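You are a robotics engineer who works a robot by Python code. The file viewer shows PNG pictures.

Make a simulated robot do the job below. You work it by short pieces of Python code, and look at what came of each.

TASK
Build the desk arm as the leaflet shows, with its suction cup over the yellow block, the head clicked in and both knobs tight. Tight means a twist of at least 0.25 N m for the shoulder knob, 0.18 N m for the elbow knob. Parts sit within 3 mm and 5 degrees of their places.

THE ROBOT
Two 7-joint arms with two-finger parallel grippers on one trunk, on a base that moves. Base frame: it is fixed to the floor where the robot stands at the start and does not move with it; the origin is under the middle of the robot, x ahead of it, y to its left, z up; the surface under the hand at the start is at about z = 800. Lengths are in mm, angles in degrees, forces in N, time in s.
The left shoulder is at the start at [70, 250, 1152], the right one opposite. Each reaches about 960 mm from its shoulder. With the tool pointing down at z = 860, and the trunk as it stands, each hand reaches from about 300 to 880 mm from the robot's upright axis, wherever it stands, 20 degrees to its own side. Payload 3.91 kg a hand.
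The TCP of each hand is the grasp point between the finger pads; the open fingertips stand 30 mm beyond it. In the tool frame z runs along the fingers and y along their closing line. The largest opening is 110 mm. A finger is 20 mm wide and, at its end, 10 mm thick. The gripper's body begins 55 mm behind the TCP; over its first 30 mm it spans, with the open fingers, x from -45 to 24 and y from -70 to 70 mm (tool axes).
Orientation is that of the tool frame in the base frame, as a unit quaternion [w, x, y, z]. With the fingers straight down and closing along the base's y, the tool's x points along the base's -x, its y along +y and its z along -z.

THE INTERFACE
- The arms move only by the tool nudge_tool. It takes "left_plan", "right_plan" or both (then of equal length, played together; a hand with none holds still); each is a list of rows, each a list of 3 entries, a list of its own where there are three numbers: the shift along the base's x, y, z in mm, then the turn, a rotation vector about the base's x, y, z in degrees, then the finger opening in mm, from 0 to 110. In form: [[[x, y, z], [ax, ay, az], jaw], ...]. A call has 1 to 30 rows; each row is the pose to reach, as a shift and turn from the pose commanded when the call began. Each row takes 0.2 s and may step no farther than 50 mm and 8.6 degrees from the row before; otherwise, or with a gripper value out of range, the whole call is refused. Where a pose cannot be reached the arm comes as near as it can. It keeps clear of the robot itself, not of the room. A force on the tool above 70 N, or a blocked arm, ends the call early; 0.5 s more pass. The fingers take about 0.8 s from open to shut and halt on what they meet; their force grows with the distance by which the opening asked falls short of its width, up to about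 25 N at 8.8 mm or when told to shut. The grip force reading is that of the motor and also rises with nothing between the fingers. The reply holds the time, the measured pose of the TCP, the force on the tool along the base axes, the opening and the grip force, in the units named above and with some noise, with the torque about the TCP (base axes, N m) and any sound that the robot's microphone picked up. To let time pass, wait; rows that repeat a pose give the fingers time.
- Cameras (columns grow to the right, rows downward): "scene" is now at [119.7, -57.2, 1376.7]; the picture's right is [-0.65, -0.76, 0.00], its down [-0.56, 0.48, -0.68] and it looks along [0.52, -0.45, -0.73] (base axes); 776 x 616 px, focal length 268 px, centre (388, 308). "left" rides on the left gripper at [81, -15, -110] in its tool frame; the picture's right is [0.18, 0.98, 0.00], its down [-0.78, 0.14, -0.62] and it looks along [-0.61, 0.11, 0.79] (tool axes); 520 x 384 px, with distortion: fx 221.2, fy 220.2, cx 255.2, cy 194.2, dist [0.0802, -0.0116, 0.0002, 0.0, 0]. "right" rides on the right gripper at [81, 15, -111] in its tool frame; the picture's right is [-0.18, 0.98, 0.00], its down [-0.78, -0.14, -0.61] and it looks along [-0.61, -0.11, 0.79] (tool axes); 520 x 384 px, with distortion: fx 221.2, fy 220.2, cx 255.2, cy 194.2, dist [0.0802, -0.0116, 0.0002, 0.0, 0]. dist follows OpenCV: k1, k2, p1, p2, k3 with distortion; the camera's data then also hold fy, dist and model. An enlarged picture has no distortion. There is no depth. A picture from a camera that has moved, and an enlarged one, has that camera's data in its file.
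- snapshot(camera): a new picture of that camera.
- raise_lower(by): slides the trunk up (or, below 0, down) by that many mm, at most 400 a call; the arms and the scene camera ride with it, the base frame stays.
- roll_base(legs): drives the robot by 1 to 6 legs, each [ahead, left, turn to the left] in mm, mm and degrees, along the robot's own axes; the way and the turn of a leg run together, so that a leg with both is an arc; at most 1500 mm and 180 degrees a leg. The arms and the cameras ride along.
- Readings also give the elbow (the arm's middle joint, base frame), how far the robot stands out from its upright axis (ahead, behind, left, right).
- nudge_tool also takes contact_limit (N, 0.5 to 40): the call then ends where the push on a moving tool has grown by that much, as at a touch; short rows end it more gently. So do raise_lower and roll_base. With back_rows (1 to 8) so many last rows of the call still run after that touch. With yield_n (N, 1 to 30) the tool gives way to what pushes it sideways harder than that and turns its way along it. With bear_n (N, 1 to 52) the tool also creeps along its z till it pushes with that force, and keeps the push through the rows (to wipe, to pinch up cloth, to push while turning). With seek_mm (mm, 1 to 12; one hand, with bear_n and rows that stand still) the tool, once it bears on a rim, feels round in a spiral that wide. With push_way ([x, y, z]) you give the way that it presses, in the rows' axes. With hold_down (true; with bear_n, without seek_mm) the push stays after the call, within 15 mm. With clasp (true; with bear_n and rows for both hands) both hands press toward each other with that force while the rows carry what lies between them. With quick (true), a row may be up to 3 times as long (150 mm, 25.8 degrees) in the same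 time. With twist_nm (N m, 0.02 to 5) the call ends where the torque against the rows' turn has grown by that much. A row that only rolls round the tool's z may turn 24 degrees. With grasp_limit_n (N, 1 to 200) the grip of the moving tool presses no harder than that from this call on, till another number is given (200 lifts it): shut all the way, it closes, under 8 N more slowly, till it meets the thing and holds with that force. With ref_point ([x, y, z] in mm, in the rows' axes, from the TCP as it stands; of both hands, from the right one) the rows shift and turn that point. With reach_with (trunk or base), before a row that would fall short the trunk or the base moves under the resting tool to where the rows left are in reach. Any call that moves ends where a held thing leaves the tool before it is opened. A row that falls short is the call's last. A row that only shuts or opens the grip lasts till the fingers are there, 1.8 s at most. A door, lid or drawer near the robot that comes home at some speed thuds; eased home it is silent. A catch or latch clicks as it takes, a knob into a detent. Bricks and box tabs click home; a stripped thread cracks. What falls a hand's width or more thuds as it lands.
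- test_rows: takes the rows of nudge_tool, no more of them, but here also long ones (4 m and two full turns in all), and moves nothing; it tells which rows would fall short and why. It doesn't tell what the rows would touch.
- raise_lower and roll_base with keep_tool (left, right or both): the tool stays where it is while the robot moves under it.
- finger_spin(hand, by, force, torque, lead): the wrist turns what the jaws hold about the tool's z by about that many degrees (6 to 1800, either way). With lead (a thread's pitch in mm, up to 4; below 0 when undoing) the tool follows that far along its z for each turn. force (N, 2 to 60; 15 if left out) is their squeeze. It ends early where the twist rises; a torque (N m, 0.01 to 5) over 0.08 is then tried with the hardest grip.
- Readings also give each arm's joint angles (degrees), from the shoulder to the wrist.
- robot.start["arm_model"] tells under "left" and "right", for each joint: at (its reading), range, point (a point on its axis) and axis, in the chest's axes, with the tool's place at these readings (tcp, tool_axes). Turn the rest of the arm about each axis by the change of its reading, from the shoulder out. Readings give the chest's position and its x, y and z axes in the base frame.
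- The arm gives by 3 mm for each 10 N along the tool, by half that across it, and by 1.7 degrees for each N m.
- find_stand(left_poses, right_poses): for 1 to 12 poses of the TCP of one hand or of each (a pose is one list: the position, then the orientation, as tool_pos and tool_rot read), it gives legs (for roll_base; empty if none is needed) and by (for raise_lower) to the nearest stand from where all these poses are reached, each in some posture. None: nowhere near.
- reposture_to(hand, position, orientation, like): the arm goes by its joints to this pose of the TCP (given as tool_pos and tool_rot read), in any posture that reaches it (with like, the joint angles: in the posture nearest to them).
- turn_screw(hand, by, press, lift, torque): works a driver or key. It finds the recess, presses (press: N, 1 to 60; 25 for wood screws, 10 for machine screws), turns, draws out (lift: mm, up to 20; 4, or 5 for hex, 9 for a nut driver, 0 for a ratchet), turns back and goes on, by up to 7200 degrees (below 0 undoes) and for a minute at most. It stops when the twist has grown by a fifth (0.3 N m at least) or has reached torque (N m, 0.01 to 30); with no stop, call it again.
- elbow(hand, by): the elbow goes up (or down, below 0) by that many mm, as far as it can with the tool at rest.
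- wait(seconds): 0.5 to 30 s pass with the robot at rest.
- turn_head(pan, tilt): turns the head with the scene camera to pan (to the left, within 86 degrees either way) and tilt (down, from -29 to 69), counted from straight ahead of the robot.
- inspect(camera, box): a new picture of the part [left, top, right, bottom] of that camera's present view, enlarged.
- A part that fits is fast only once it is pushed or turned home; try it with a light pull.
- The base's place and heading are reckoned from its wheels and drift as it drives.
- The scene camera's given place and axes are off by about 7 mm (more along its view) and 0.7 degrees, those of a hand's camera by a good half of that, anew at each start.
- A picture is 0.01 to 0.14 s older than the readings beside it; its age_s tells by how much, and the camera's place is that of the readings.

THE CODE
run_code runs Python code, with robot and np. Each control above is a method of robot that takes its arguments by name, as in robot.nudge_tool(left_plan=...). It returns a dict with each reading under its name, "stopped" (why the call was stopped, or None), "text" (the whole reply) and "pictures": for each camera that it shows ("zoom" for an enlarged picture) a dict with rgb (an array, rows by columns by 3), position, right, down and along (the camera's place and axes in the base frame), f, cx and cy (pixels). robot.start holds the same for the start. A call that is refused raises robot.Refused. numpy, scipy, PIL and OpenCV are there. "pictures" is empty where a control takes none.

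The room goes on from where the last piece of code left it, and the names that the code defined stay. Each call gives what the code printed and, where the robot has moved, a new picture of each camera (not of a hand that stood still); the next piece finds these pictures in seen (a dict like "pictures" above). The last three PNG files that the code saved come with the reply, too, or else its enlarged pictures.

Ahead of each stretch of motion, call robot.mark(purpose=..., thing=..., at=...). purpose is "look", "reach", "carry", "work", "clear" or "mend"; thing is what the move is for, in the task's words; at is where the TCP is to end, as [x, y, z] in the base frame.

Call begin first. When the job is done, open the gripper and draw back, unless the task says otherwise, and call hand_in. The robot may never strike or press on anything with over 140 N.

Request:
begin()

```text
The code runs in /workdir/runs/start0.
time: 0.0
left_tool_pos: [619.6, 72.7, 1145.0]
left_tool_rot: [0.0, -0.001, 1.0, 0.001]
left_contact_force: [0.6, 0.5, 0.8]
left_moment: [0.03, -0.01, 0.0]
left_width: 110.0
left_grasp_force: 0.0
left_joint angles: [96.9, 21.0, -71.9, 83.4, -85.8, 111.0, -115.8]
left_elbow: [446.8, 375.1, 1201.0]
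right_tool_pos: [477.0, -413.2, 1162.6]
right_tool_rot: [0.0, 0.001, 1.0, 0.001]
right_contact_force: [0.6, -0.1, -0.2]
right_moment: [0.0, 0.03, 0.02]
right_width: 110.1
right_grasp_force: 0.1
right_joint angles: [-12.4, 125.4, 21.8, 109.4, 124.5, -84.3, 28.5]
right_elbow: [138.4, -573.0, 1380.3]
trunk travel left (down, up): [-587.0, 353.0]
robot x, y, heading: [0.3, -1.1, -0.1]
stands out: [672.0, 290.0, 456.0, 660.0]
chest position: [4.1, -1.6, 1151.9]
chest axes: [[1.0, 0.0, -0.0036], [0.0, 1.0, 0.0012], [0.0036, -0.0012, 1.0]]
head pan, tilt: [-40.7, 46.9]
at 0 s; pictures: scene, right, left
```

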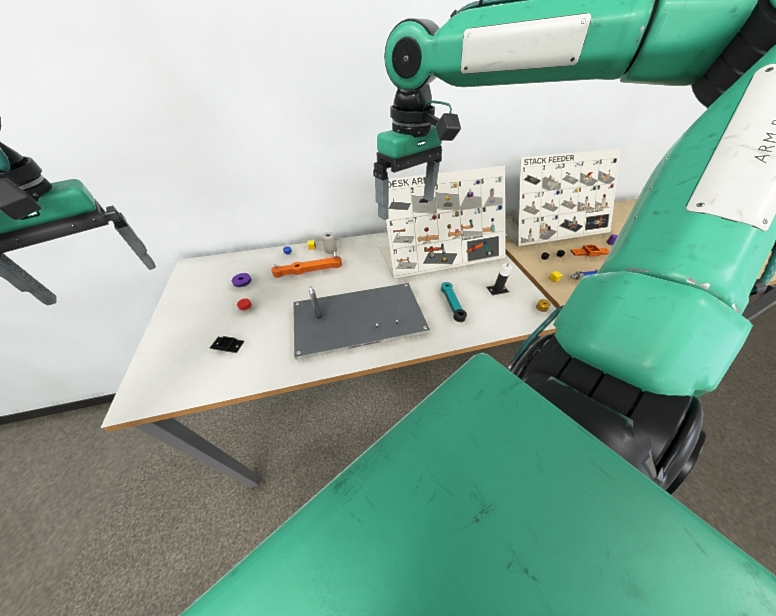

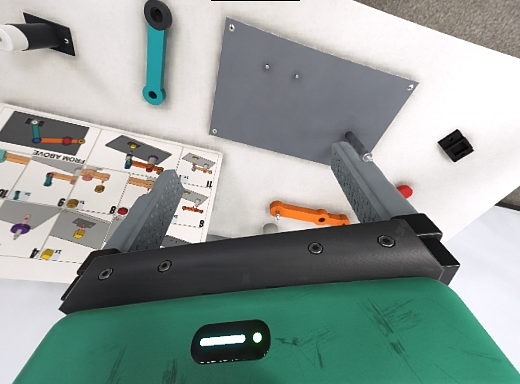

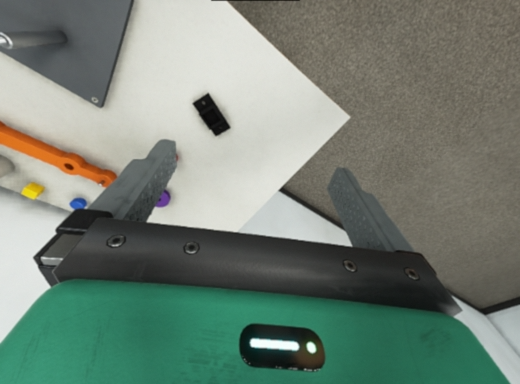

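```python
from PIL import Image
import cv2
def save(p,name,scale=1):
    im=Image.fromarray(p['rgb'] if isinstance(p,dict) else p)
    if scale!=1: im=im.resize((int(im.width*scale),int(im.height*scale)),Image.LANCZOS)
    im.save(name)
print(robot.start.keys())
print(robot.start['arm_model'])
r=robot.inspect(camera='scene',box=[380,160,515,280]); z=r['pictures']['zoom']; print({k:(v if k!='rgb' else v.shape) for k,v in z.items()}); save(z,'a.png')
print(r['text'])
r=robot.inspect(camera='scene',box=[190,220,370,365]); z2=r['pictures']['zoom'];save(z2,'b.png')
r=robot.inspect(camera='scene',box=[400,230,580,365]); z3=r['pictures']['zoom'];save(z3,'c.png')
```

```text
dict_keys(['stopped', 'text', 'time', 'left_tool_pos', 'left_tool_rot', 'left_contact_force', 'left_moment', 'left_width', 'left_grasp_force', 'left_joint angles', 'left_elbow', 'right_tool_pos', 'right_tool_rot', 'right_contact_force', 'right_moment', 'right_width', 'right_grasp_force', 'right_joint angles', 'right_elbow', 'trunk travel left (down, up)', 'robot x, y, heading', 'stands out', 'chest position', 'chest axes', 'head pan, tilt', 'pictures', 'arm_model'])
{'left': {'at': [96.87, 20.99, -71.86, 83.44, -85.78, 111.04, -115.76], 'range': [[-66.0, 170.0], [-23.0, 147.0], [-147.0, 147.0], [2.0, 144.0], [-164.0, 164.0], [-115.0, 115.0], [-172.0, 172.0]], 'point': [[65.8, 175.7, 0.4], [65.8, 251.3, 0.3], [177.0, 294.3, 14.0], [442.4, 376.9, 53.2], [507.9, 286.6, 97.6], [609.4, 75.2, 188.8], [609.7, 75.2, 133.8]], 'axis': [[0.0, -1.0, 0.0012], [-0.1232, 0.0011, 0.9924], [-0.9265, -0.3583, -0.1146], [0.2277, -0.2917, -0.929], [-0.4033, 0.8401, -0.3627], [0.9006, 0.4346, 0.0052], [-0.0063, 0.0013, 1.0]], 'slides': [False, False, False, False, False, False, False], 'tcp': [610.6, 75.0, -1.2], 'tool_axes': [[-1.0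, 0.0001, -0.0063], [0.0001, 1.0, -0.0013], [0.0063, -0.0013, -1.0]]}, 'right': {'at': [-12.39, 125.36, 21.8, 109.39, 124.54, -84.3, 28.46], 'range': [[-66.0, 170.0], [-23.0, 147.0], [-147.0, 147.0], [2.0, 144.0], [-164.0, 164.0], [-115.0, 115.0], [-172.0, 172.0]], 'point': [[65.8, -173.1, 0.8], [65.8, -248.7, 0.9], [80.5, -346.5, 68.9], [134.1, -570.3, 229.5], [246.6, -528.2, 229.7], [466.9, -409.1, 206.1], [467.3, -409.2, 151.1]], 'axis': [[0.0, -1.0, 0.0012], [-0.9775, 0.0002, 0.2111], [0.1221, -0.8149, 0.5666], [-0.2032, 0.5383, 0.8179], [0.8758, 0.4734, -0.094], [0.4758, -0.8796, 0.0039], [0.0067, -0.0009, -1.0]], 'slides': [False, False, False, False, False, False, False], 'tcp': [468.2, -409.3, 16.1], 'tool_axes': [[-1.0, 0.0009, -0.0067], [0.0009, 1.0, -0.0008], [0.0067, -0.0009, -1.0]]}}
{'position': array([ 119.7,  -57.2, 1376.7]), 'right': array([-0.652 , -0.7582,  0.0015]), 'down': array([-0.5556,  0.4765, -0.6813]), 'along': array([ 0.5158, -0.4451, -0.732 ]), 'f': 1378.0, 'cx': 82.6, 'cy': 759.7, 'age_s': 0.019, 'rgb': (616, 776, 3)}
5.13 times; it has an f, cx and cy of its own
at 0 s; pictures: a.png, b.png, c.png
```

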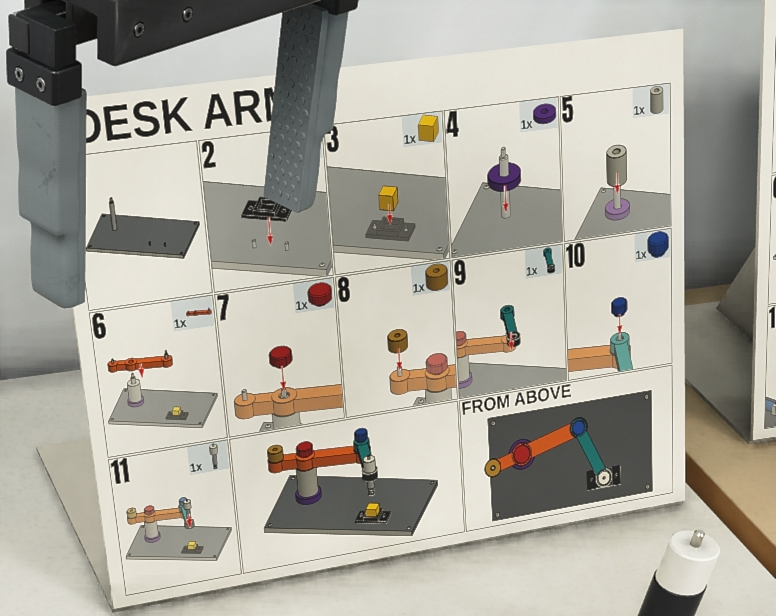

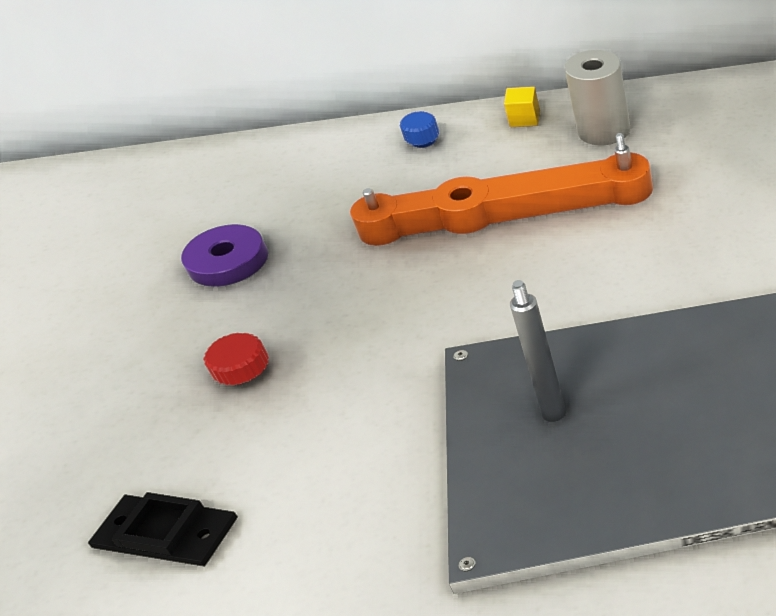

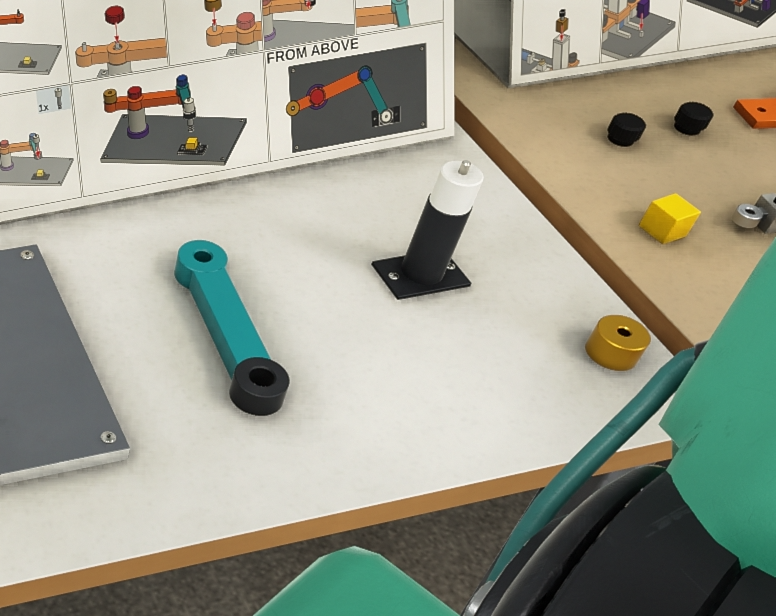

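```python
def zoom(cam,box,name=None):
    r=robot.inspect(camera=cam,box=[int(round(b)) for b in box]); z=r['pictures']['zoom']
    if name: save(z,name)
    return z
za=zoom('scene',[385,180,450,230],'a.png')
zb=zoom('scene',[445,170,510,225],'b.png')
zc=zoom('scene',[390,225,455,280],'c.png')
```

```text
at 0 s; pictures: a.png, b.png, c.png
```

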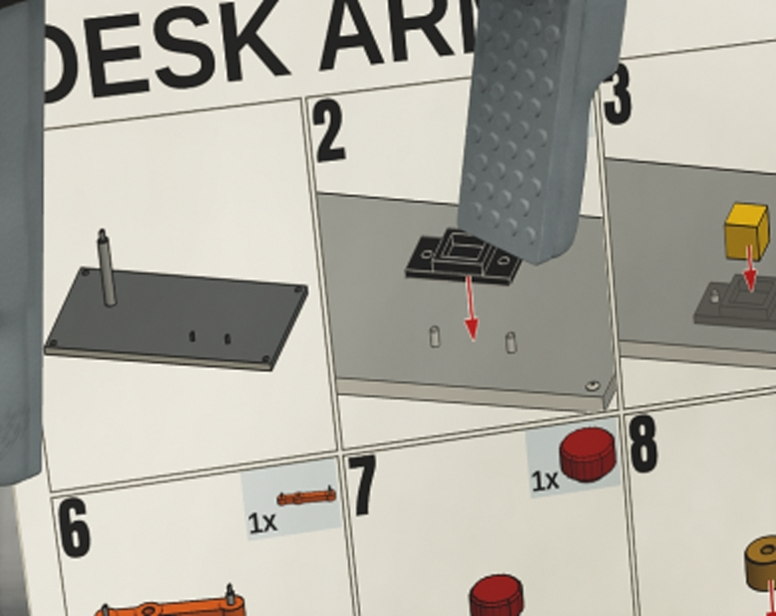

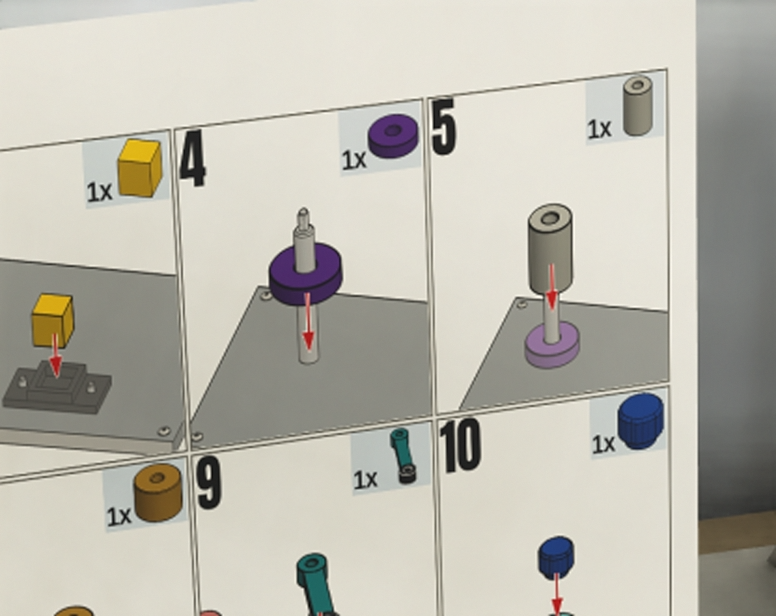

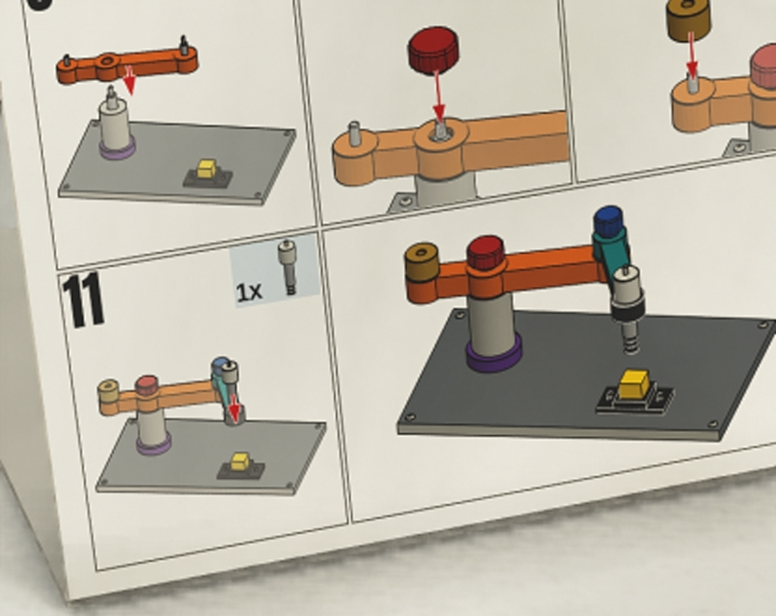

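```python
za=zoom('right',[0,95,115,185],'a.png')
zb=zoom('right',[90,120,230,220],'b.png')
zc=zoom('scene',[450,210,510,265],'c.png')
for n in 'ab': Image.open(n+'.png').rotate(180).save(n+'.png')
```

```text
at 0 s; pictures: c.png, a.png, b.png
```

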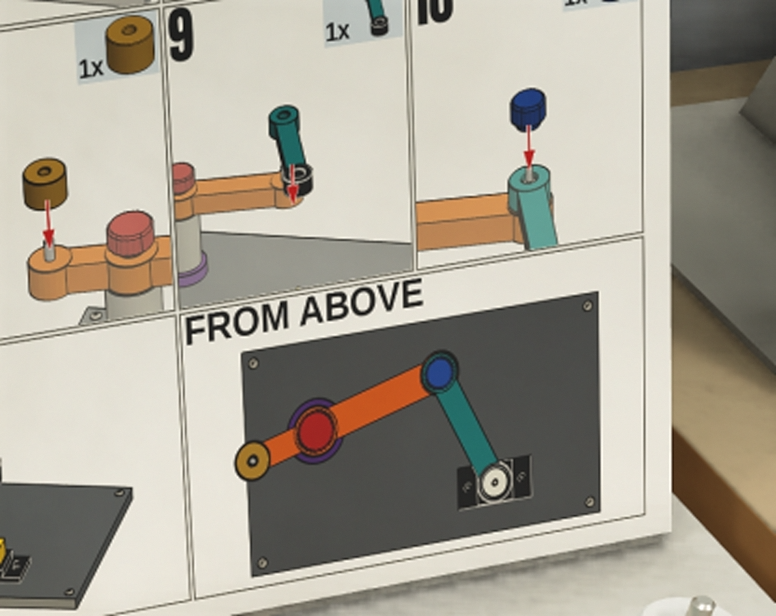

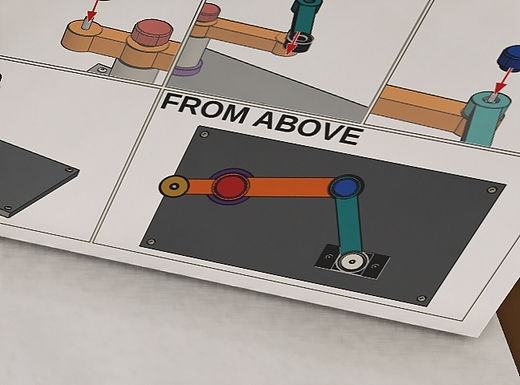

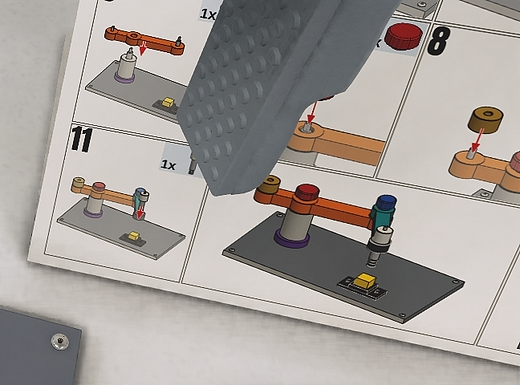

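```python
from scipy.spatial.transform import Rotation as Ro
np.set_printoptions(precision=2,suppress=True,linewidth=160)
P0=robot.start['pictures']
for c in P0: print(c,{k:(v if k!='rgb' else v.shape) for k,v in P0[c].items()})
def ray(p,u,v):
    if 'dist' in p and p['dist'] is not None and np.any(p['dist']):
        K=np.array([[p['f'],0,p['cx']],[0,p.get('fy',p['f']),p['cy']],[0,0,1]])
        x,y=cv2.undistortPoints(np.array([[[u,v]]],float),K,np.array(p['dist'],float))[0,0]
    else:
        x=(u-p['cx'])/p['f']; y=(v-p['cy'])/p.get('fy',p['f'])
    d=np.array(p['along'])+x*np.array(p['right'])+y*np.array(p['down'])
    return np.array(p['position'],float),d/np.linalg.norm(d)
def onz(p,u,v,z):
    o,d=ray(p,u,v); return o+d*(z-o[2])/d[2]
def proj(p,X):
    X=np.array(X,float); d=X-np.array(p['position'])
    x=d@np.array(p['right'])/(d@np.array(p['along'])); y=d@np.array(p['down'])/(d@np.array(p['along']))
    if 'dist' in p and p['dist'] is not None and np.any(p['dist']):
        k1,k2,p1,p2,k3=p['dist']; r2=x*x+y*y; f=1+k1*r2+k2*r2*r2+k3*r2**3
        x,y=x*f+2*p1*x*y+p2*(r2+2*x*x), y*f+p1*(r2+2*y*y)+2*p2*x*y
    return np.stack([p['cx']+p['f']*x,p['cy']+p.get('fy',p['f'])*y],-1)
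def tri(obs):
    A=np.zeros((3,3));b=np.zeros(3);rs=[]
    for p,u,v in obs:
        o,d=ray(p,u,v);M=np.eye(3)-np.outer(d,d);A+=M;b+=M@o;rs.append((o,M))
    X=np.linalg.solve(A,b); return X,np.array([np.linalg.norm(M@(X-o)) for o,M in rs])
S=P0['scene'];R=P0['right'];L=P0['left']
print('plate screws')
print(tri([(S,298,353),(R,411,87)]))
print(tri([(S,425,328),(R,232,28)]))
print(tri([(S,406,286),(R,215,131)]))
print(tri([(S,298,353),(L,94,100)]))
print(tri([(R,411,87),(L,94,100)]))
for n,(u,v,z) in dict(t_nl=(102,428,800),t_fl=(178,259,800),t_nr=(556,332,800),t_fr=(500,235,800),tray=(227,345,805),red=(244,304,815),purple=(241,279,810),blue=(287,249,815),yellow=(311,243,820),sleeve=(329,251,800),orangeL=(276,268,815),orangeH=(297,265,815),orangeR=(336,259,815),post=(318,316,808),pin1=(377,326,808),pin2=(397,322,808),tealA=(447,286,815),tealB=(461,314,815),holder=(498,290,803),brass=(544,303,815),leafL=(394,278,800),leafR=(505,258,800)).items():
    print(n,onz(S,u,v,z))
```

```text
scene {'position': array([ 119.7,  -57.2, 1376.7]), 'right': array([-0.65, -0.76,  0.  ]), 'down': array([-0.56,  0.48, -0.68]), 'along': array([ 0.52, -0.45, -0.73]), 'f': 268.4, 'cx': 388.0, 'cy': 308.0, 'age_s': 0.019, 'rgb': (616, 776, 3)}
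right {'position': array([ 394.8, -397.6, 1274.5]), 'right': array([0.18, 0.98, 0.  ]), 'down': array([ 0.78, -0.14,  0.61]), 'along': array([ 0.6 , -0.11, -0.79]), 'f': 221.2, 'cx': 255.2, 'cy': 194.2, 'fy': 220.2, 'dist': array([ 0.08, -0.01,  0.  ,  0.  ,  0.  ]), 'model': 'radial', 'age_s': 0.02, 'rgb': (384, 520, 3)}
left {'position': array([ 538.1,   58. , 1257.2]), 'right': array([-0.18,  0.98,  0.  ]), 'down': array([0.78, 0.14, 0.61]), 'along': array([ 0.6 ,  0.11, -0.79]), 'f': 221.2, 'cx': 255.2, 'cy': 194.2, 'fy': 220.2, 'dist': array([ 0.08, -0.01,  0.  ,  0.  ,  0.  ]), 'model': 'radial', 'age_s': 0.023, 'rgb': (384, 520, 3)}
plate screws
(array([ 550.03, -130.71,  811.01]), array([1.69, 1.69]))
(array([ 403.43, -436.97,  798.88]), array([0.24, 0.24]))
(array([ 569.77, -520.52,  790.42]), array([1.32, 1.32]))
(array([ 670.34, -181.49,  757.12]), array([75.07, 75.07]))
(array([ 605.02, -154.53,  886.02]), array([74.77, 74.77]))
t_nl [654.15 262.68 800.  ]
t_fl [1187.64    0.71  800.  ]
t_nr [ 161.94 -695.86  800.  ]
t_fr [ 536.69 -998.26  800.  ]
tray [693.81  -5.07 805.  ]
red [798.95 -92.5  815.  ]
purple [ 921.71 -127.11  810.  ]
blue [ 971.   -312.15  815.  ]
yellow [ 941.26 -393.69  820.  ]
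sleeve [ 882.35 -429.76  800.  ]
orangeL [ 894.64 -234.97  815.  ]
orangeH [ 863.88 -295.42  815.  ]
orangeR [ 806.73 -413.12  815.  ]
post [ 625.38 -233.36  808.  ]
pin1 [ 489.15 -336.57  808.  ]
pin2 [ 464.23 -387.44  808.  ]
tealA [ 467.13 -598.12  815.  ]
tealB [ 364.93 -539.06  815.  ]
holder [ 358.86 -716.32  803.  ]
brass [ 234.78 -756.68  815.  ]
leafL [ 615.07 -510.34  800.  ]
leafR [ 439.41 -881.93  800.  ]
at 0 s; pictures: none, as the robot has not moved
```

```python
import pickle
V={}
SZ={'scene':(776,616),'left':(520,384),'right':(520,384)}
cur={c:P0[c] for c in P0}
def zat(cam,uv,key=None,k=6):
    W,H=SZ[cam]; w=W/k;h=H/k
    u=min(max(uv[0],w/2),W-w/2); v=min(max(uv[1],h/2),H-h/2)
    z=zoom(cam,[u-w/2,v-h/2,u+w/2,v+h/2]); z['cam']=cam; z['epoch']=EPOCH; z['t']=TIME
    if key: V[key]=z
    return z
def zX(cam,X,key=None,k=6):
    return zat(cam,proj(cur[cam],X),key,k)
EPOCH=0;TIME=0
for key,uv in dict(s0_far=(305,250),s0_left=(235,310),s0_post=(335,320),s0_pins=(410,310),s0_right=(510,295)).items(): zat('scene',uv,key)
for key,uv in dict(r0_pins=(265,52),r0_nl=(430,110),r0_tray=(455,145),r0_post=(365,150),r0_fr=(215,131),r0_tealA=(155,85),r0_tealB=(157,25),r0_hold=(40,35),r0_or=(305,213)).items(): zat('right',uv,key)
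for key,uv in dict(l0_tray=(211,114),l0_post=(35,40),l0_fl=(94,100),l0_or=(75,175),l0_pur=(165,190)).items(): zat('left',uv,key)
def mosaic(keys,name,cols=2,scale=1):
    ims=[]
    for k in keys:
        im=V[k]['rgb'].copy()
        if scale!=1: im=cv2.resize(im,None,fx=scale,fy=scale,interpolation=cv2.INTER_CUBIC)
        cv2.putText(im,k,(4,14),0,0.5,(255,0,255),1); ims.append(im)
    h=max(i.shape[0] for i in ims);w=max(i.shape[1] for i in ims)
    rows=(len(ims)+cols-1)//cols; M=np.zeros((rows*h,cols*w,3),np.uint8)
    for i,im in enumerate(ims): M[i//cols*h:i//cols*h+im.shape[0],i%cols*w:i%cols*w+im.shape[1]]=im
    save(M,name)
save(V['s0_far'],'a.png')
mosaic(['r0_pins','r0_tray','r0_post','r0_or','r0_tealB','r0_hold'],'b.png')
mosaic(['l0_tray','l0_post','l0_or','l0_pur'],'c.png')
```

```text
at 0 s; pictures: a.png, b.png, c.png
```

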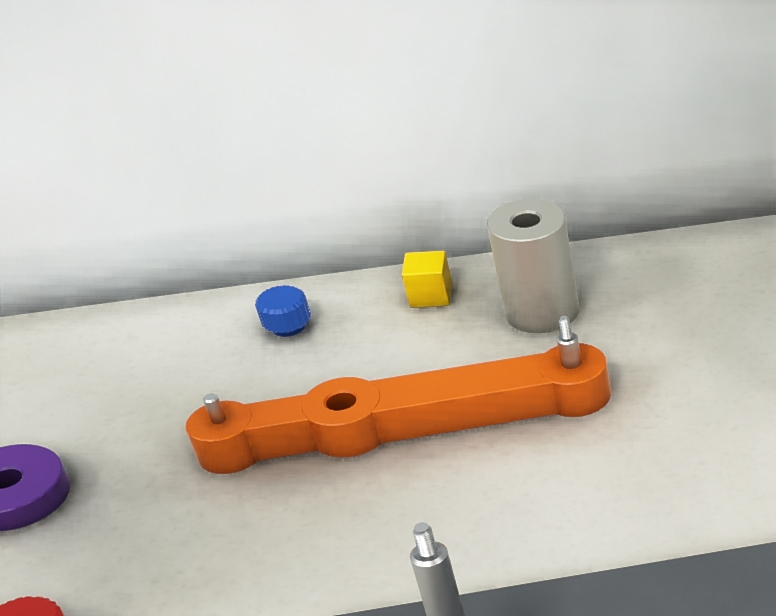

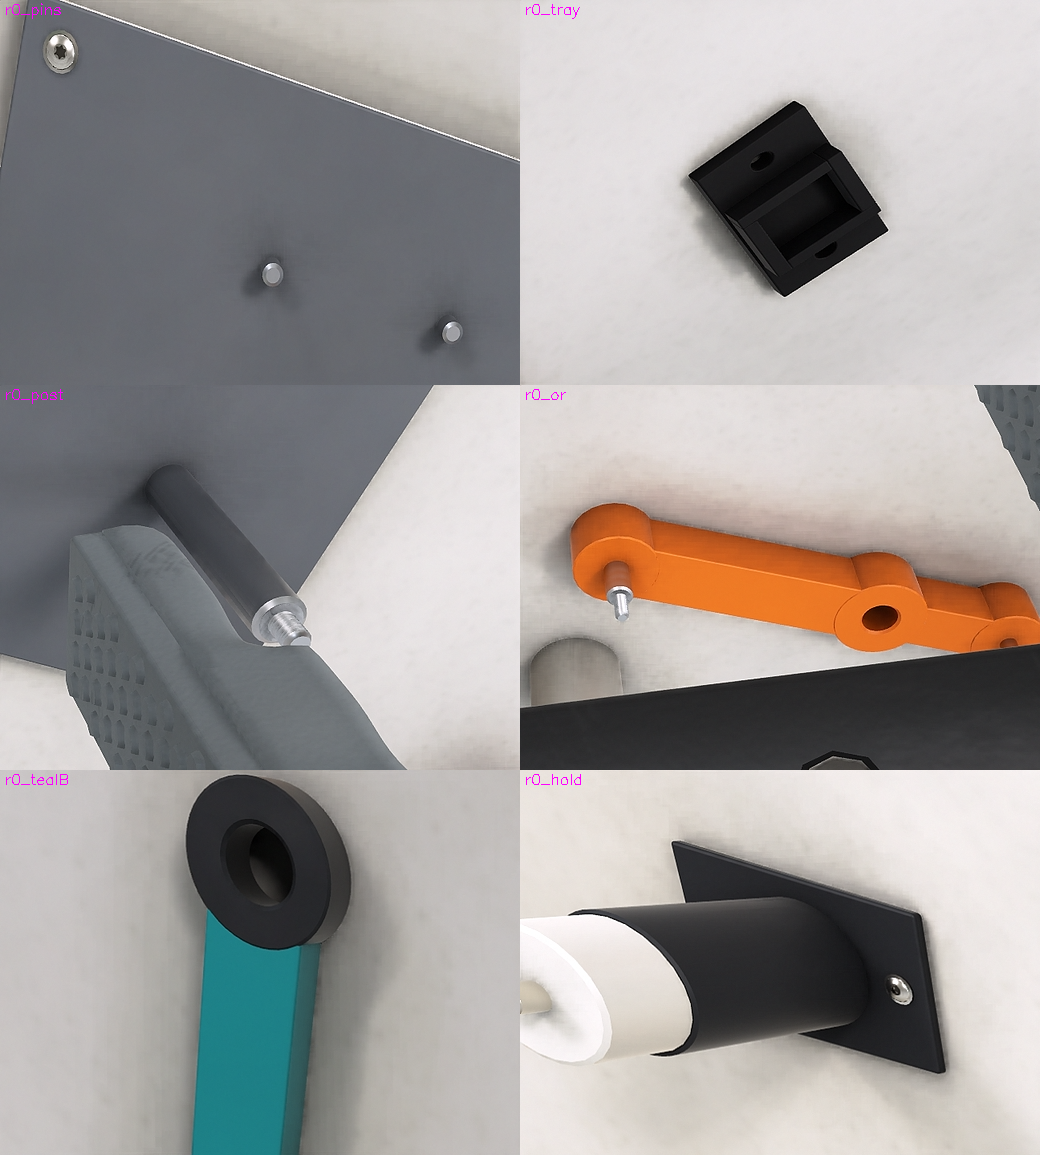

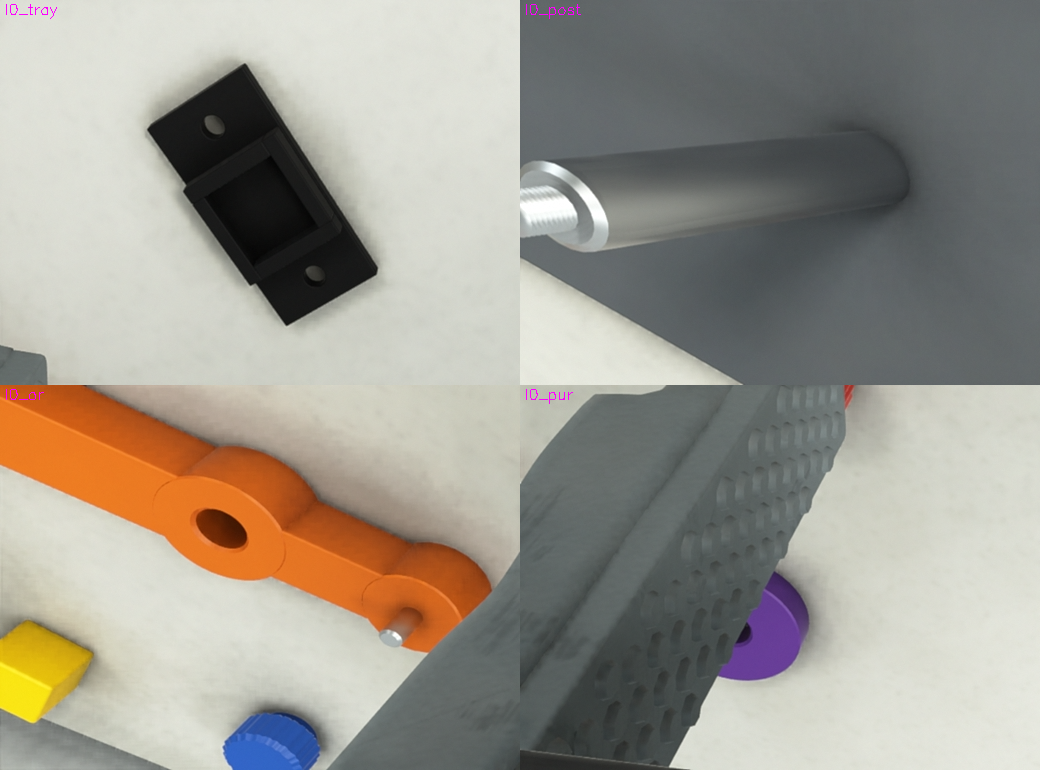

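```python
R0=np.array([[-1,0,0],[0,1,0],[0,0,-1]],float)
def Rz(a): return Ro.from_euler('z',a,degrees=True).as_matrix()
def Rdown(yaw,tilt=0): # yaw: heading of -tool x ; tilt>0: fingers lean away (toward heading)
    return Rz(yaw)@Ro.from_euler('y',-tilt,degrees=True).as_matrix()@R0
def quat(Rm):
    x,y,z,w=Ro.from_matrix(Rm).as_quat(); return [float(w),float(x),float(y),float(z)]
def q2R(q): return Ro.from_quat([q[1],q[2],q[3],q[0]]).as_matrix()
def pose(p,yaw,tilt=0): return [float(x) for x in p]+quat(Rdown(yaw,tilt))
LP=[pose([694,-5,835],20),pose([922,-127,835],-27),pose([971,-312,835],-27),pose([941,-394,835],-27),pose([895,-436,880],-27),pose([625,-233,1030],-27),pose([477,-362,845],-27),pose([477,-362,845],-72)]
RP=[pose([235,-757,835],-27),pose([359,-716,1020],-27),pose([416,-568,835],-27),pose([660,-175,960],0),pose([477,-362,1080],-27)]
r=robot.find_stand(left_poses=LP,right_poses=RP);print(r['text'])
r=robot.find_stand(left_poses=[pose([1200,-500,835],-27)]);print(r['text'])
r=robot.find_stand(left_poses=[pose([1100,-450,835],-27)],right_poses=[pose([850,-900,835],-27)]);print(r['text'])
zoom('scene',[60,330,420,616],'a.png');zoom('scene',[500,300,776,616],'b.png');zoom('left',[200,80,520,330],'c.png')
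```

```text
legs: [[225.0, -225.0, 0.0], [0.0, 0.0, -30.0]]
by: 100.0
legs: [[375.0, -225.0, 0.0], [0.0, 0.0, -60.0]]
by: -100.0
legs: [[375.0, -375.0, 0.0], [0.0, 0.0, -30.0]]
by: 0.0
at 0 s; pictures: scene, a.png, b.png, c.png
```

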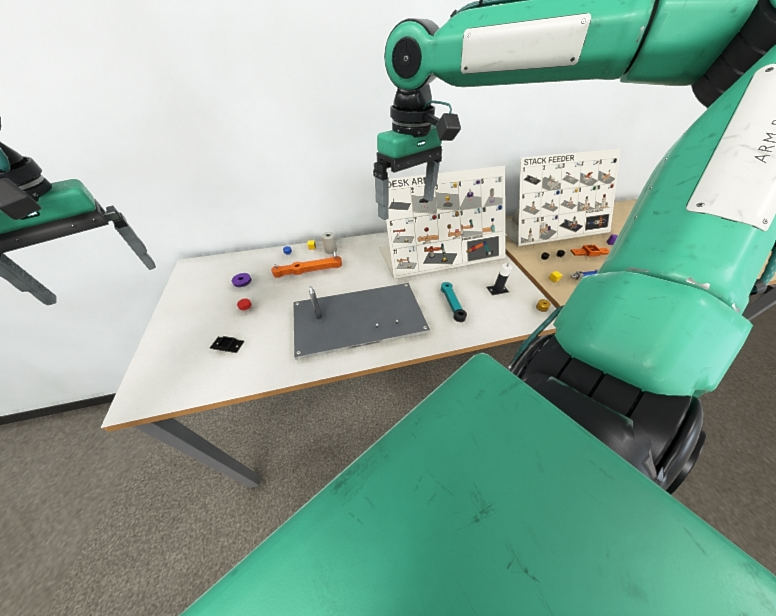

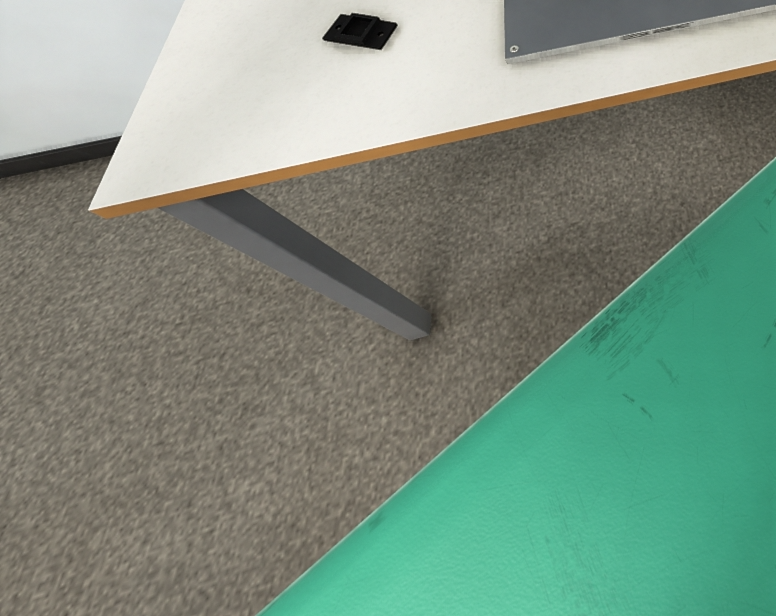

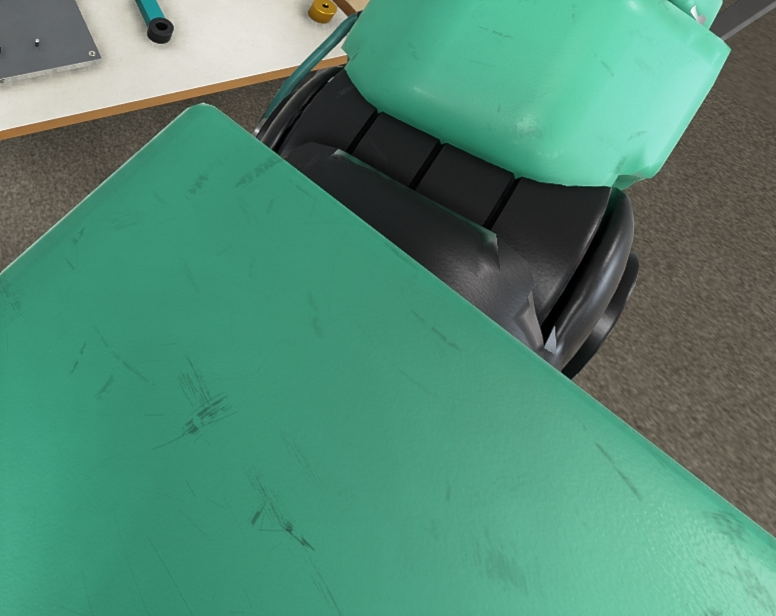

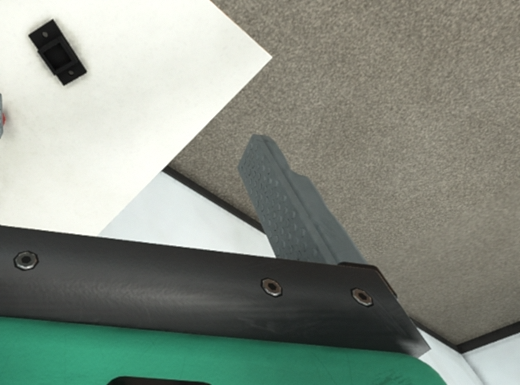

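```python
from scipy.optimize import least_squares
AM=robot.start['arm_model']
def fk(h,q,all=False):
    m=AM[h];Rm=np.eye(3);t=np.zeros(3);pts=[];axs=[]
    for i in range(7):
        a=np.array(m['axis'][i]);a=a/np.linalg.norm(a);p=np.array(m['point'][i])
        pts.append(Rm@p+t);axs.append(Rm@a)
        Ri=cv2.Rodrigues(a*np.radians(q[i]-m['at'][i]))[0]
        t=Rm@(p-Ri@p)+t;Rm=Rm@Ri
    P=Rm@np.array(m['tcp'])+t;Rt=Rm@np.array(m['tool_axes']).T
    return (P,Rt,np.array(pts),np.array(axs)) if all else (P,Rt)
def ik(h,P,Rt,q0,it=150):
    rg=np.array(AM[h]['range']);q=np.array(q0,float);mid=rg.mean(1);hw=(rg[:,1]-rg[:,0])/2
    for k in range(it):
        p,r,pts,axs=fk(h,q,True)
        e=np.r_[(P-p)/300,cv2.Rodrigues(Rt@r.T)[0].ravel()]
        J=np.r_[np.cross(axs,p-pts).T/300,axs.T]
        Ji=J.T@np.linalg.inv(J@J.T+1e-3*np.eye(6))
        n=np.linalg.norm(e); 
        if n>0.3:e*=0.3/n
        s=(q-mid)/hw; g=-0.3*s**7 if k<it-15 else 0*s
        q=np.clip(q+np.degrees(Ji@e+(np.eye(7)-np.linalg.pinv(J)@J)@g),rg[:,0],rg[:,1])
    p,r,pts,_=fk(h,q,True)
    return q,np.linalg.norm(P-p),np.min(hw-abs(q-mid)),pts[3]
U=np.array([np.cos(np.radians(-27)),np.sin(np.radians(-27)),0]);W_=np.array([-U[1],U[0],0])
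for uv in [(0,423),(105,405)]: X=onz(S,*uv,0);print('wall',X@U,X@W_)
for uv in [(280,187),(330,222),(460,315),(515,300)]: X=onz(L,*uv,0);print('wallL',X@U,X@W_)
X=onz(S,254,487,0);print('leg',X@U,X@W_)
def evalstand(u,v,hd,dz):
    C=u*U+v*W_+np.array([0,0,1152+dz]);Rc=Rz(hd)
    for h,PP in (('left',LP),('right',RP)):
        q=AM[h]['at']
        for p in PP:
            q,err,mg,el=ik(h,Rc.T@(np.array(p[:3])-C),Rc.T@q2R(p[3:]),q)
            print(h,np.array(p[:3]),q.round(),'err %.1f mg %.0f'%(err,mg),el.round())
print(260);evalstand(260,-70,-27,0)
print(230);evalstand(235,-40,-27,-60)
```

```text
wall 1070.5542621939032 1768.9449587248716
wall 1051.7669904926674 1302.051879525489
wallL 1074.307477306492 992.3807580295877
wallL 1095.0552739208458 1533.8913732249687
wallL 1210.2799850464132 3781.0513750320692
wallL 720.133140917673 3818.759913236697
leg 486.8090998075384 510.8227561587574
260
left [694.  -5. 835.] [  56.   84.  -79.  133. -108.   76.  -82.] err 0.0 mg 11 [121. 647. -32.]
left [ 922. -127.  835.] [  80.   54.  -95.   88.  -95.   77. -145.] err 0.0 mg 27 [312. 564. -43.]
left [ 971. -312.  835.] [  82.   26.  -95.   58.  -91.   79. -148.] err 0.0 mg 24 [430. 410. -53.]
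left [ 941. -394.  835.] [  82.   16.  -96.   52.  -91.   79. -144.] err 0.0 mg 28 [451. 343. -57.]
left [ 895. -436.  880.] [  86.   14.  -97.   58.  -89.   82. -136.] err 0.0 mg 33 [458. 327. -28.]
left [ 625. -233. 1030.] [ 110.   43. -100.  131.  -76.   84.  -95.] err 0.0 mg 13 [352. 511. 104.]
left [ 477. -362.  845.] [  85.   10. -106.  122. -103.   79.  -66.] err 0.0 mg 22 [461. 301. -39.]
left [ 477. -362.  845.] [  86.   10. -107.  122. -103.   78. -110.] err 0.0 mg 22 [462. 300. -33.]
right [ 235. -757.  835.] [ 15. 109. -54. 130.  80. -50.  33.] err 0.0 mg 14 [  47. -632.  116.]
right [ 359. -716. 1020.] [ 79.  86. -69. 130.  97. -99.  44.] err 0.0 mg 14 [ 110. -647.    1.]
right [ 416. -568.  835.] [ 69.  63. -92. 136.  68. -82.  75.] err 0.0 mg 8 [ 254. -595.  -71.]
right [ 660. -175.  960.] [ 96. -11. -96.  90.  96. -83.  73.] err 0.0 mg 12 [ 452. -151.   42.]
right [ 477. -362. 1080.] [117.  25. -93. 131. 114. -81. 104.] err 0.0 mg 13 [ 398. -397.  169.]
230
left [694.  -5. 835.] [  74.   79.  -86.  134. -100.   84.  -78.] err 0.0 mg 10 [158. 640. -24.]
left [ 922. -127.  835.] [  87.   50.  -96.   86.  -91.   82. -144.] err 0.0 mg 28 [337. 546. -14.]
left [ 971. -312.  835.] [  87.   21.  -96.   52.  -88.   83. -149.] err 0.0 mg 23 [446. 374. -23.]
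left [ 941. -394.  835.] [  86.   10.  -95.   42.  -88.   84. -147.] err 0.0 mg 25 [463. 299. -26.]
left [ 895. -436.  880.] [  91.    7.  -97.   47.  -85.   86. -140.] err 0.0 mg 29 [465. 280.   4.]
left [ 625. -233. 1030.] [ 118.   37. -100.  122.  -67.   85.  -98.] err 0.0 mg 22 [358. 479. 152.]
left [ 477. -362.  845.] [  94.    7. -103.  118.  -92.   77.  -69.] err 0.0 mg 26 [465. 278.  25.]
left [ 477. -362.  845.] [  94.    7. -103.  118.  -92.   77. -114.] err 0.0 mg 26 [465. 278.  26.]
right [ 235. -757.  835.] [ 32. 110. -57. 127.  91. -61.  22.] err 0.0 mg 17 [   9. -630.  111.]
right [ 359. -716. 1020.] [ 109.   85.  -91.  122.  102. -105.   39.] err 0.0 mg 10 [ 121. -645.   21.]
right [ 416. -568.  835.] [ 81.  67. -93. 134.  80. -84.  68.] err 0.0 mg 10 [ 236. -610.  -27.]
right [ 660. -175.  960.] [104.  -6. -95.  91. 104. -83.  69.] err 0.0 mg 17 [ 449. -184.   96.]
right [ 477. -362. 1080.] [122.  31. -91. 126. 122. -86.  94.] err 0.0 mg 18 [ 365. -436.  190.]
at 0 s; pictures: none, as the robot has not moved
```

```python
th=np.radians(-27);Vm=np.array([[np.sin(th),-(1-np.cos(th))],[1-np.cos(th),np.sin(th)]])/th
tgt=(232*U-50*W_)[:2];al=np.linalg.solve(Vm,tgt);print(al)
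robot.mark(purpose='reach',thing='desk arm parts on the table',at=[float(x) for x in np.r_[tgt,0]+Rz(-27)@np.array([620,73,1145])])
r=robot.roll_base(legs=[[float(al[0]),float(al[1]),-27.0]]);print(r['text'])
if not r['stopped']:
    robot.mark(purpose='look',thing='desk arm parts on the table',at=[float(x) for x in r['left_tool_pos']])
    r=robot.turn_head(pan=0,tilt=52);print(r['text'])
last=r
```

```text
[ 215.91 -103.73]
time: 2.2
left_tool_pos: [765.3, -366.5, 1144.7]
left_tool_rot: [-0.001, 0.232, 0.973, 0.003]
left_contact_force: [-0.2, -0.1, -0.7]
left_moment: [0.02, -0.02, 0.0]
left_width: 110.0
left_grasp_force: 0.1
left_joint angles: [96.9, 20.9, -71.9, 83.4, -85.8, 111.1, -115.8]
left_elbow: [748.6, -20.0, 1204.0]
right_tool_pos: [420.6, -736.4, 1162.5]
right_tool_rot: [-0.001, 0.233, 0.972, 0.003]
right_contact_force: [-0.3, 0.8, -0.1]
right_moment: [0.02, 0.01, 0.0]
right_width: 110.1
right_grasp_force: 0.1
right_joint angles: [-12.5, 125.3, 21.8, 109.4, 124.6, -84.3, 28.4]
right_elbow: [46.0, -726.2, 1378.5]
trunk travel left (down, up): [-587.0, 353.0]
robot x, y, heading: [180.4, -149.6, -27.0]
stands out: [673.0, 290.0, 454.0, 661.0]
chest position: [184.1, -156.3, 1152.1]
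chest axes: [[0.8925, -0.4511, -0.0044], [0.4511, 0.8925, 0.0019], [0.003, -0.0037, 1.0]]
head pan, tilt: [-40.7, 46.9]
time: 3.7
left_tool_pos: [765.1, -366.4, 1145.0]
left_tool_rot: [0.0, 0.232, 0.973, 0.002]
left_contact_force: [0.4, 0.2, -0.1]
left_moment: [-0.02, 0.02, 0.01]
left_width: 110.0
left_grasp_force: 0.2
left_joint angles: [96.9, 20.9, -71.9, 83.4, -85.8, 111.1, -115.8]
left_elbow: [750.1, -17.3, 1203.9]
right_tool_pos: [420.4, -734.6, 1163.5]
right_tool_rot: [-0.001, 0.232, 0.973, 0.001]
right_contact_force: [-0.8, -0.3, 0.2]
right_moment: [-0.01, 0.01, 0.01]
right_width: 110.1
right_grasp_force: 0.0
right_joint angles: [-12.5, 125.3, 21.8, 109.4, 124.5, -84.2, 28.5]
right_elbow: [46.0, -726.2, 1378.5]
trunk travel left (down, up): [-587.0, 353.0]
robot x, y, heading: [180.4, -149.4, -27.0]
stands out: [672.0, 290.0, 455.0, 661.0]
chest position: [183.8, -154.3, 1152.0]
chest axes: [[0.8927, -0.4507, -0.0036], [0.4507, 0.8927, 0.0011], [0.0027, -0.0027, 1.0]]
head pan, tilt: [0.1, 52.1]
at 4 s; pictures: scene, right, left
```

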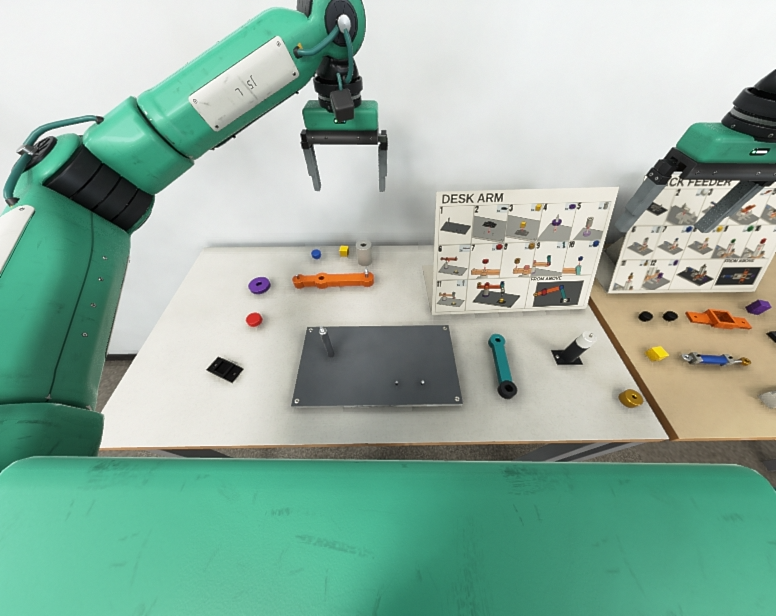

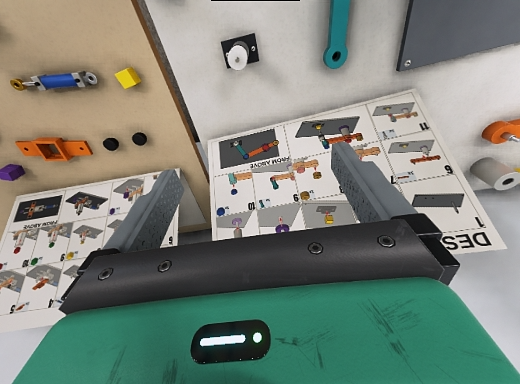

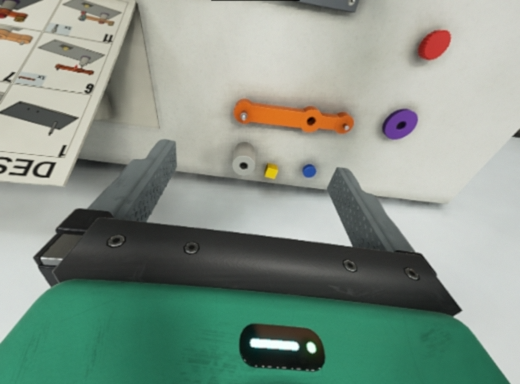

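```python
EPOCH=1;TIME=1
for c in ('scene','left','right'): cur[c]=robot.snapshot(camera=c)['pictures'][c]
for c in cur: V[c[0]+'1_full']=dict(cur[c],cam=c,epoch=1,t=1)
for key,uv in dict(s1_far=(335,270),s1_left=(255,305),s1_tray=(225,369),s1_post=(330,365),s1_pins=(425,365),s1_teal=(540,360),s1_brass=(600,375)).items(): zat('scene',uv,key)
for key,uv in dict(r1_hold=(240,52),r1_tealA=(336,55),r1_fr=(408,63),r1_or=(500,130),r1_sl=(500,175),r1_above=(248,150)).items(): zat('right',uv,key)
for key,uv in dict(l1_orE=(250,115),l1_orH=(325,120),l1_sl=(255,160),l1_blue=(295,168),l1_pur=(401,123),l1_red=(435,44),l1_fl=(350,10)).items(): zat('left',uv,key)
zoom('scene',[430,185,625,320],'a.png')
zoom('scene',[500,230,610,315],'b.png')
mosaic(['r1_hold','r1_tealA','r1_fr','r1_or','r1_sl','r1_above'],'c.png')
```

```text
at 4 s; pictures: a.png, b.png, c.png
```

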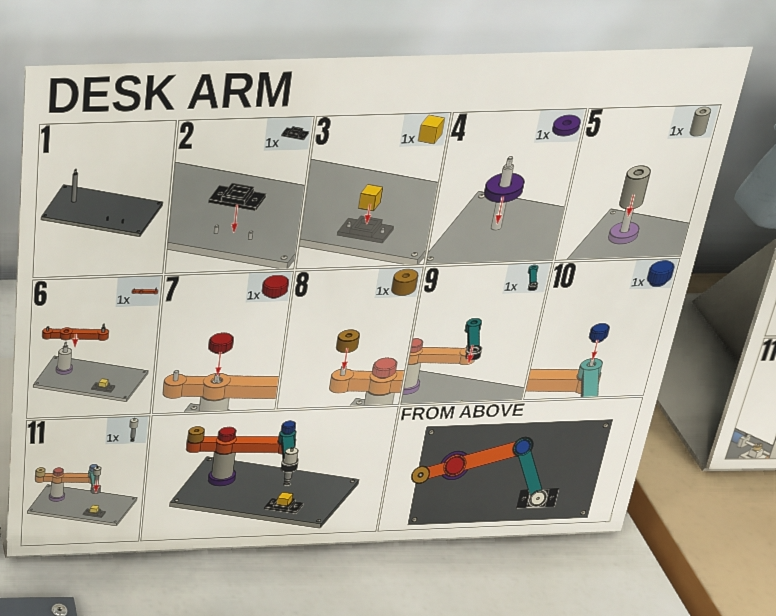

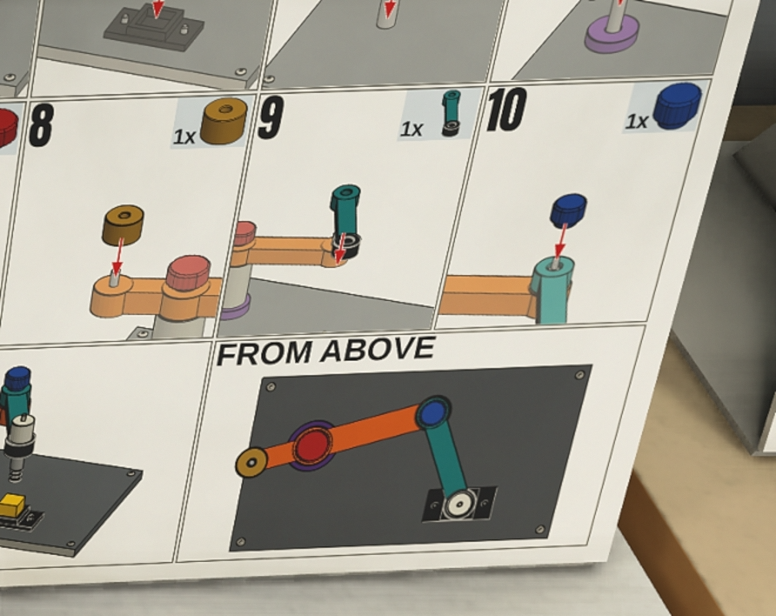

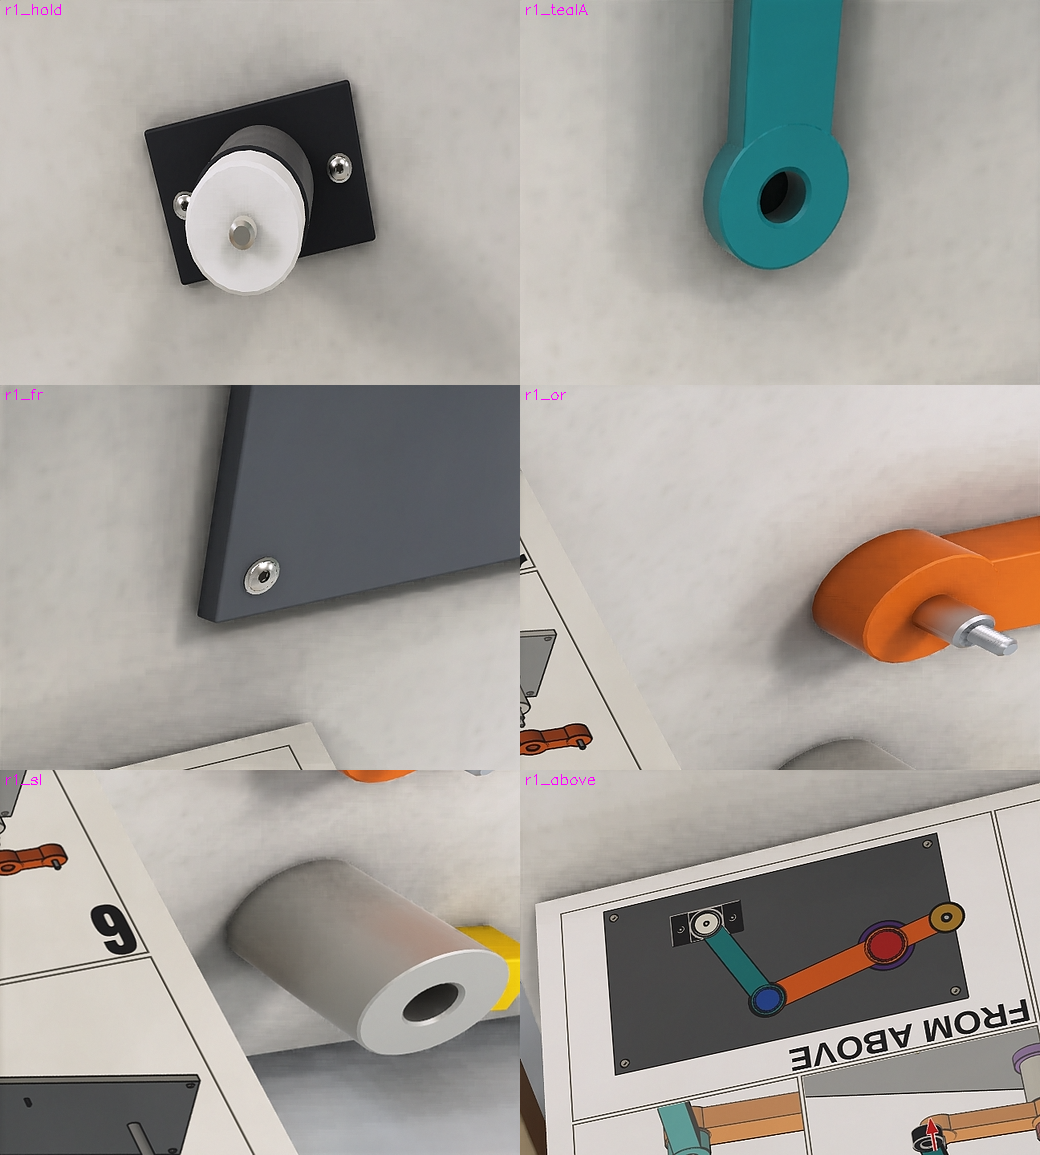

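```python
mosaic(['l1_orE','l1_orH','l1_sl','l1_blue','l1_pur','l1_red'],'a.png')
save(V['s1_far'],'b.png');save(V['s1_post'],'c.png')
```

```text
at 4 s; pictures: a.png, b.png, c.png
```

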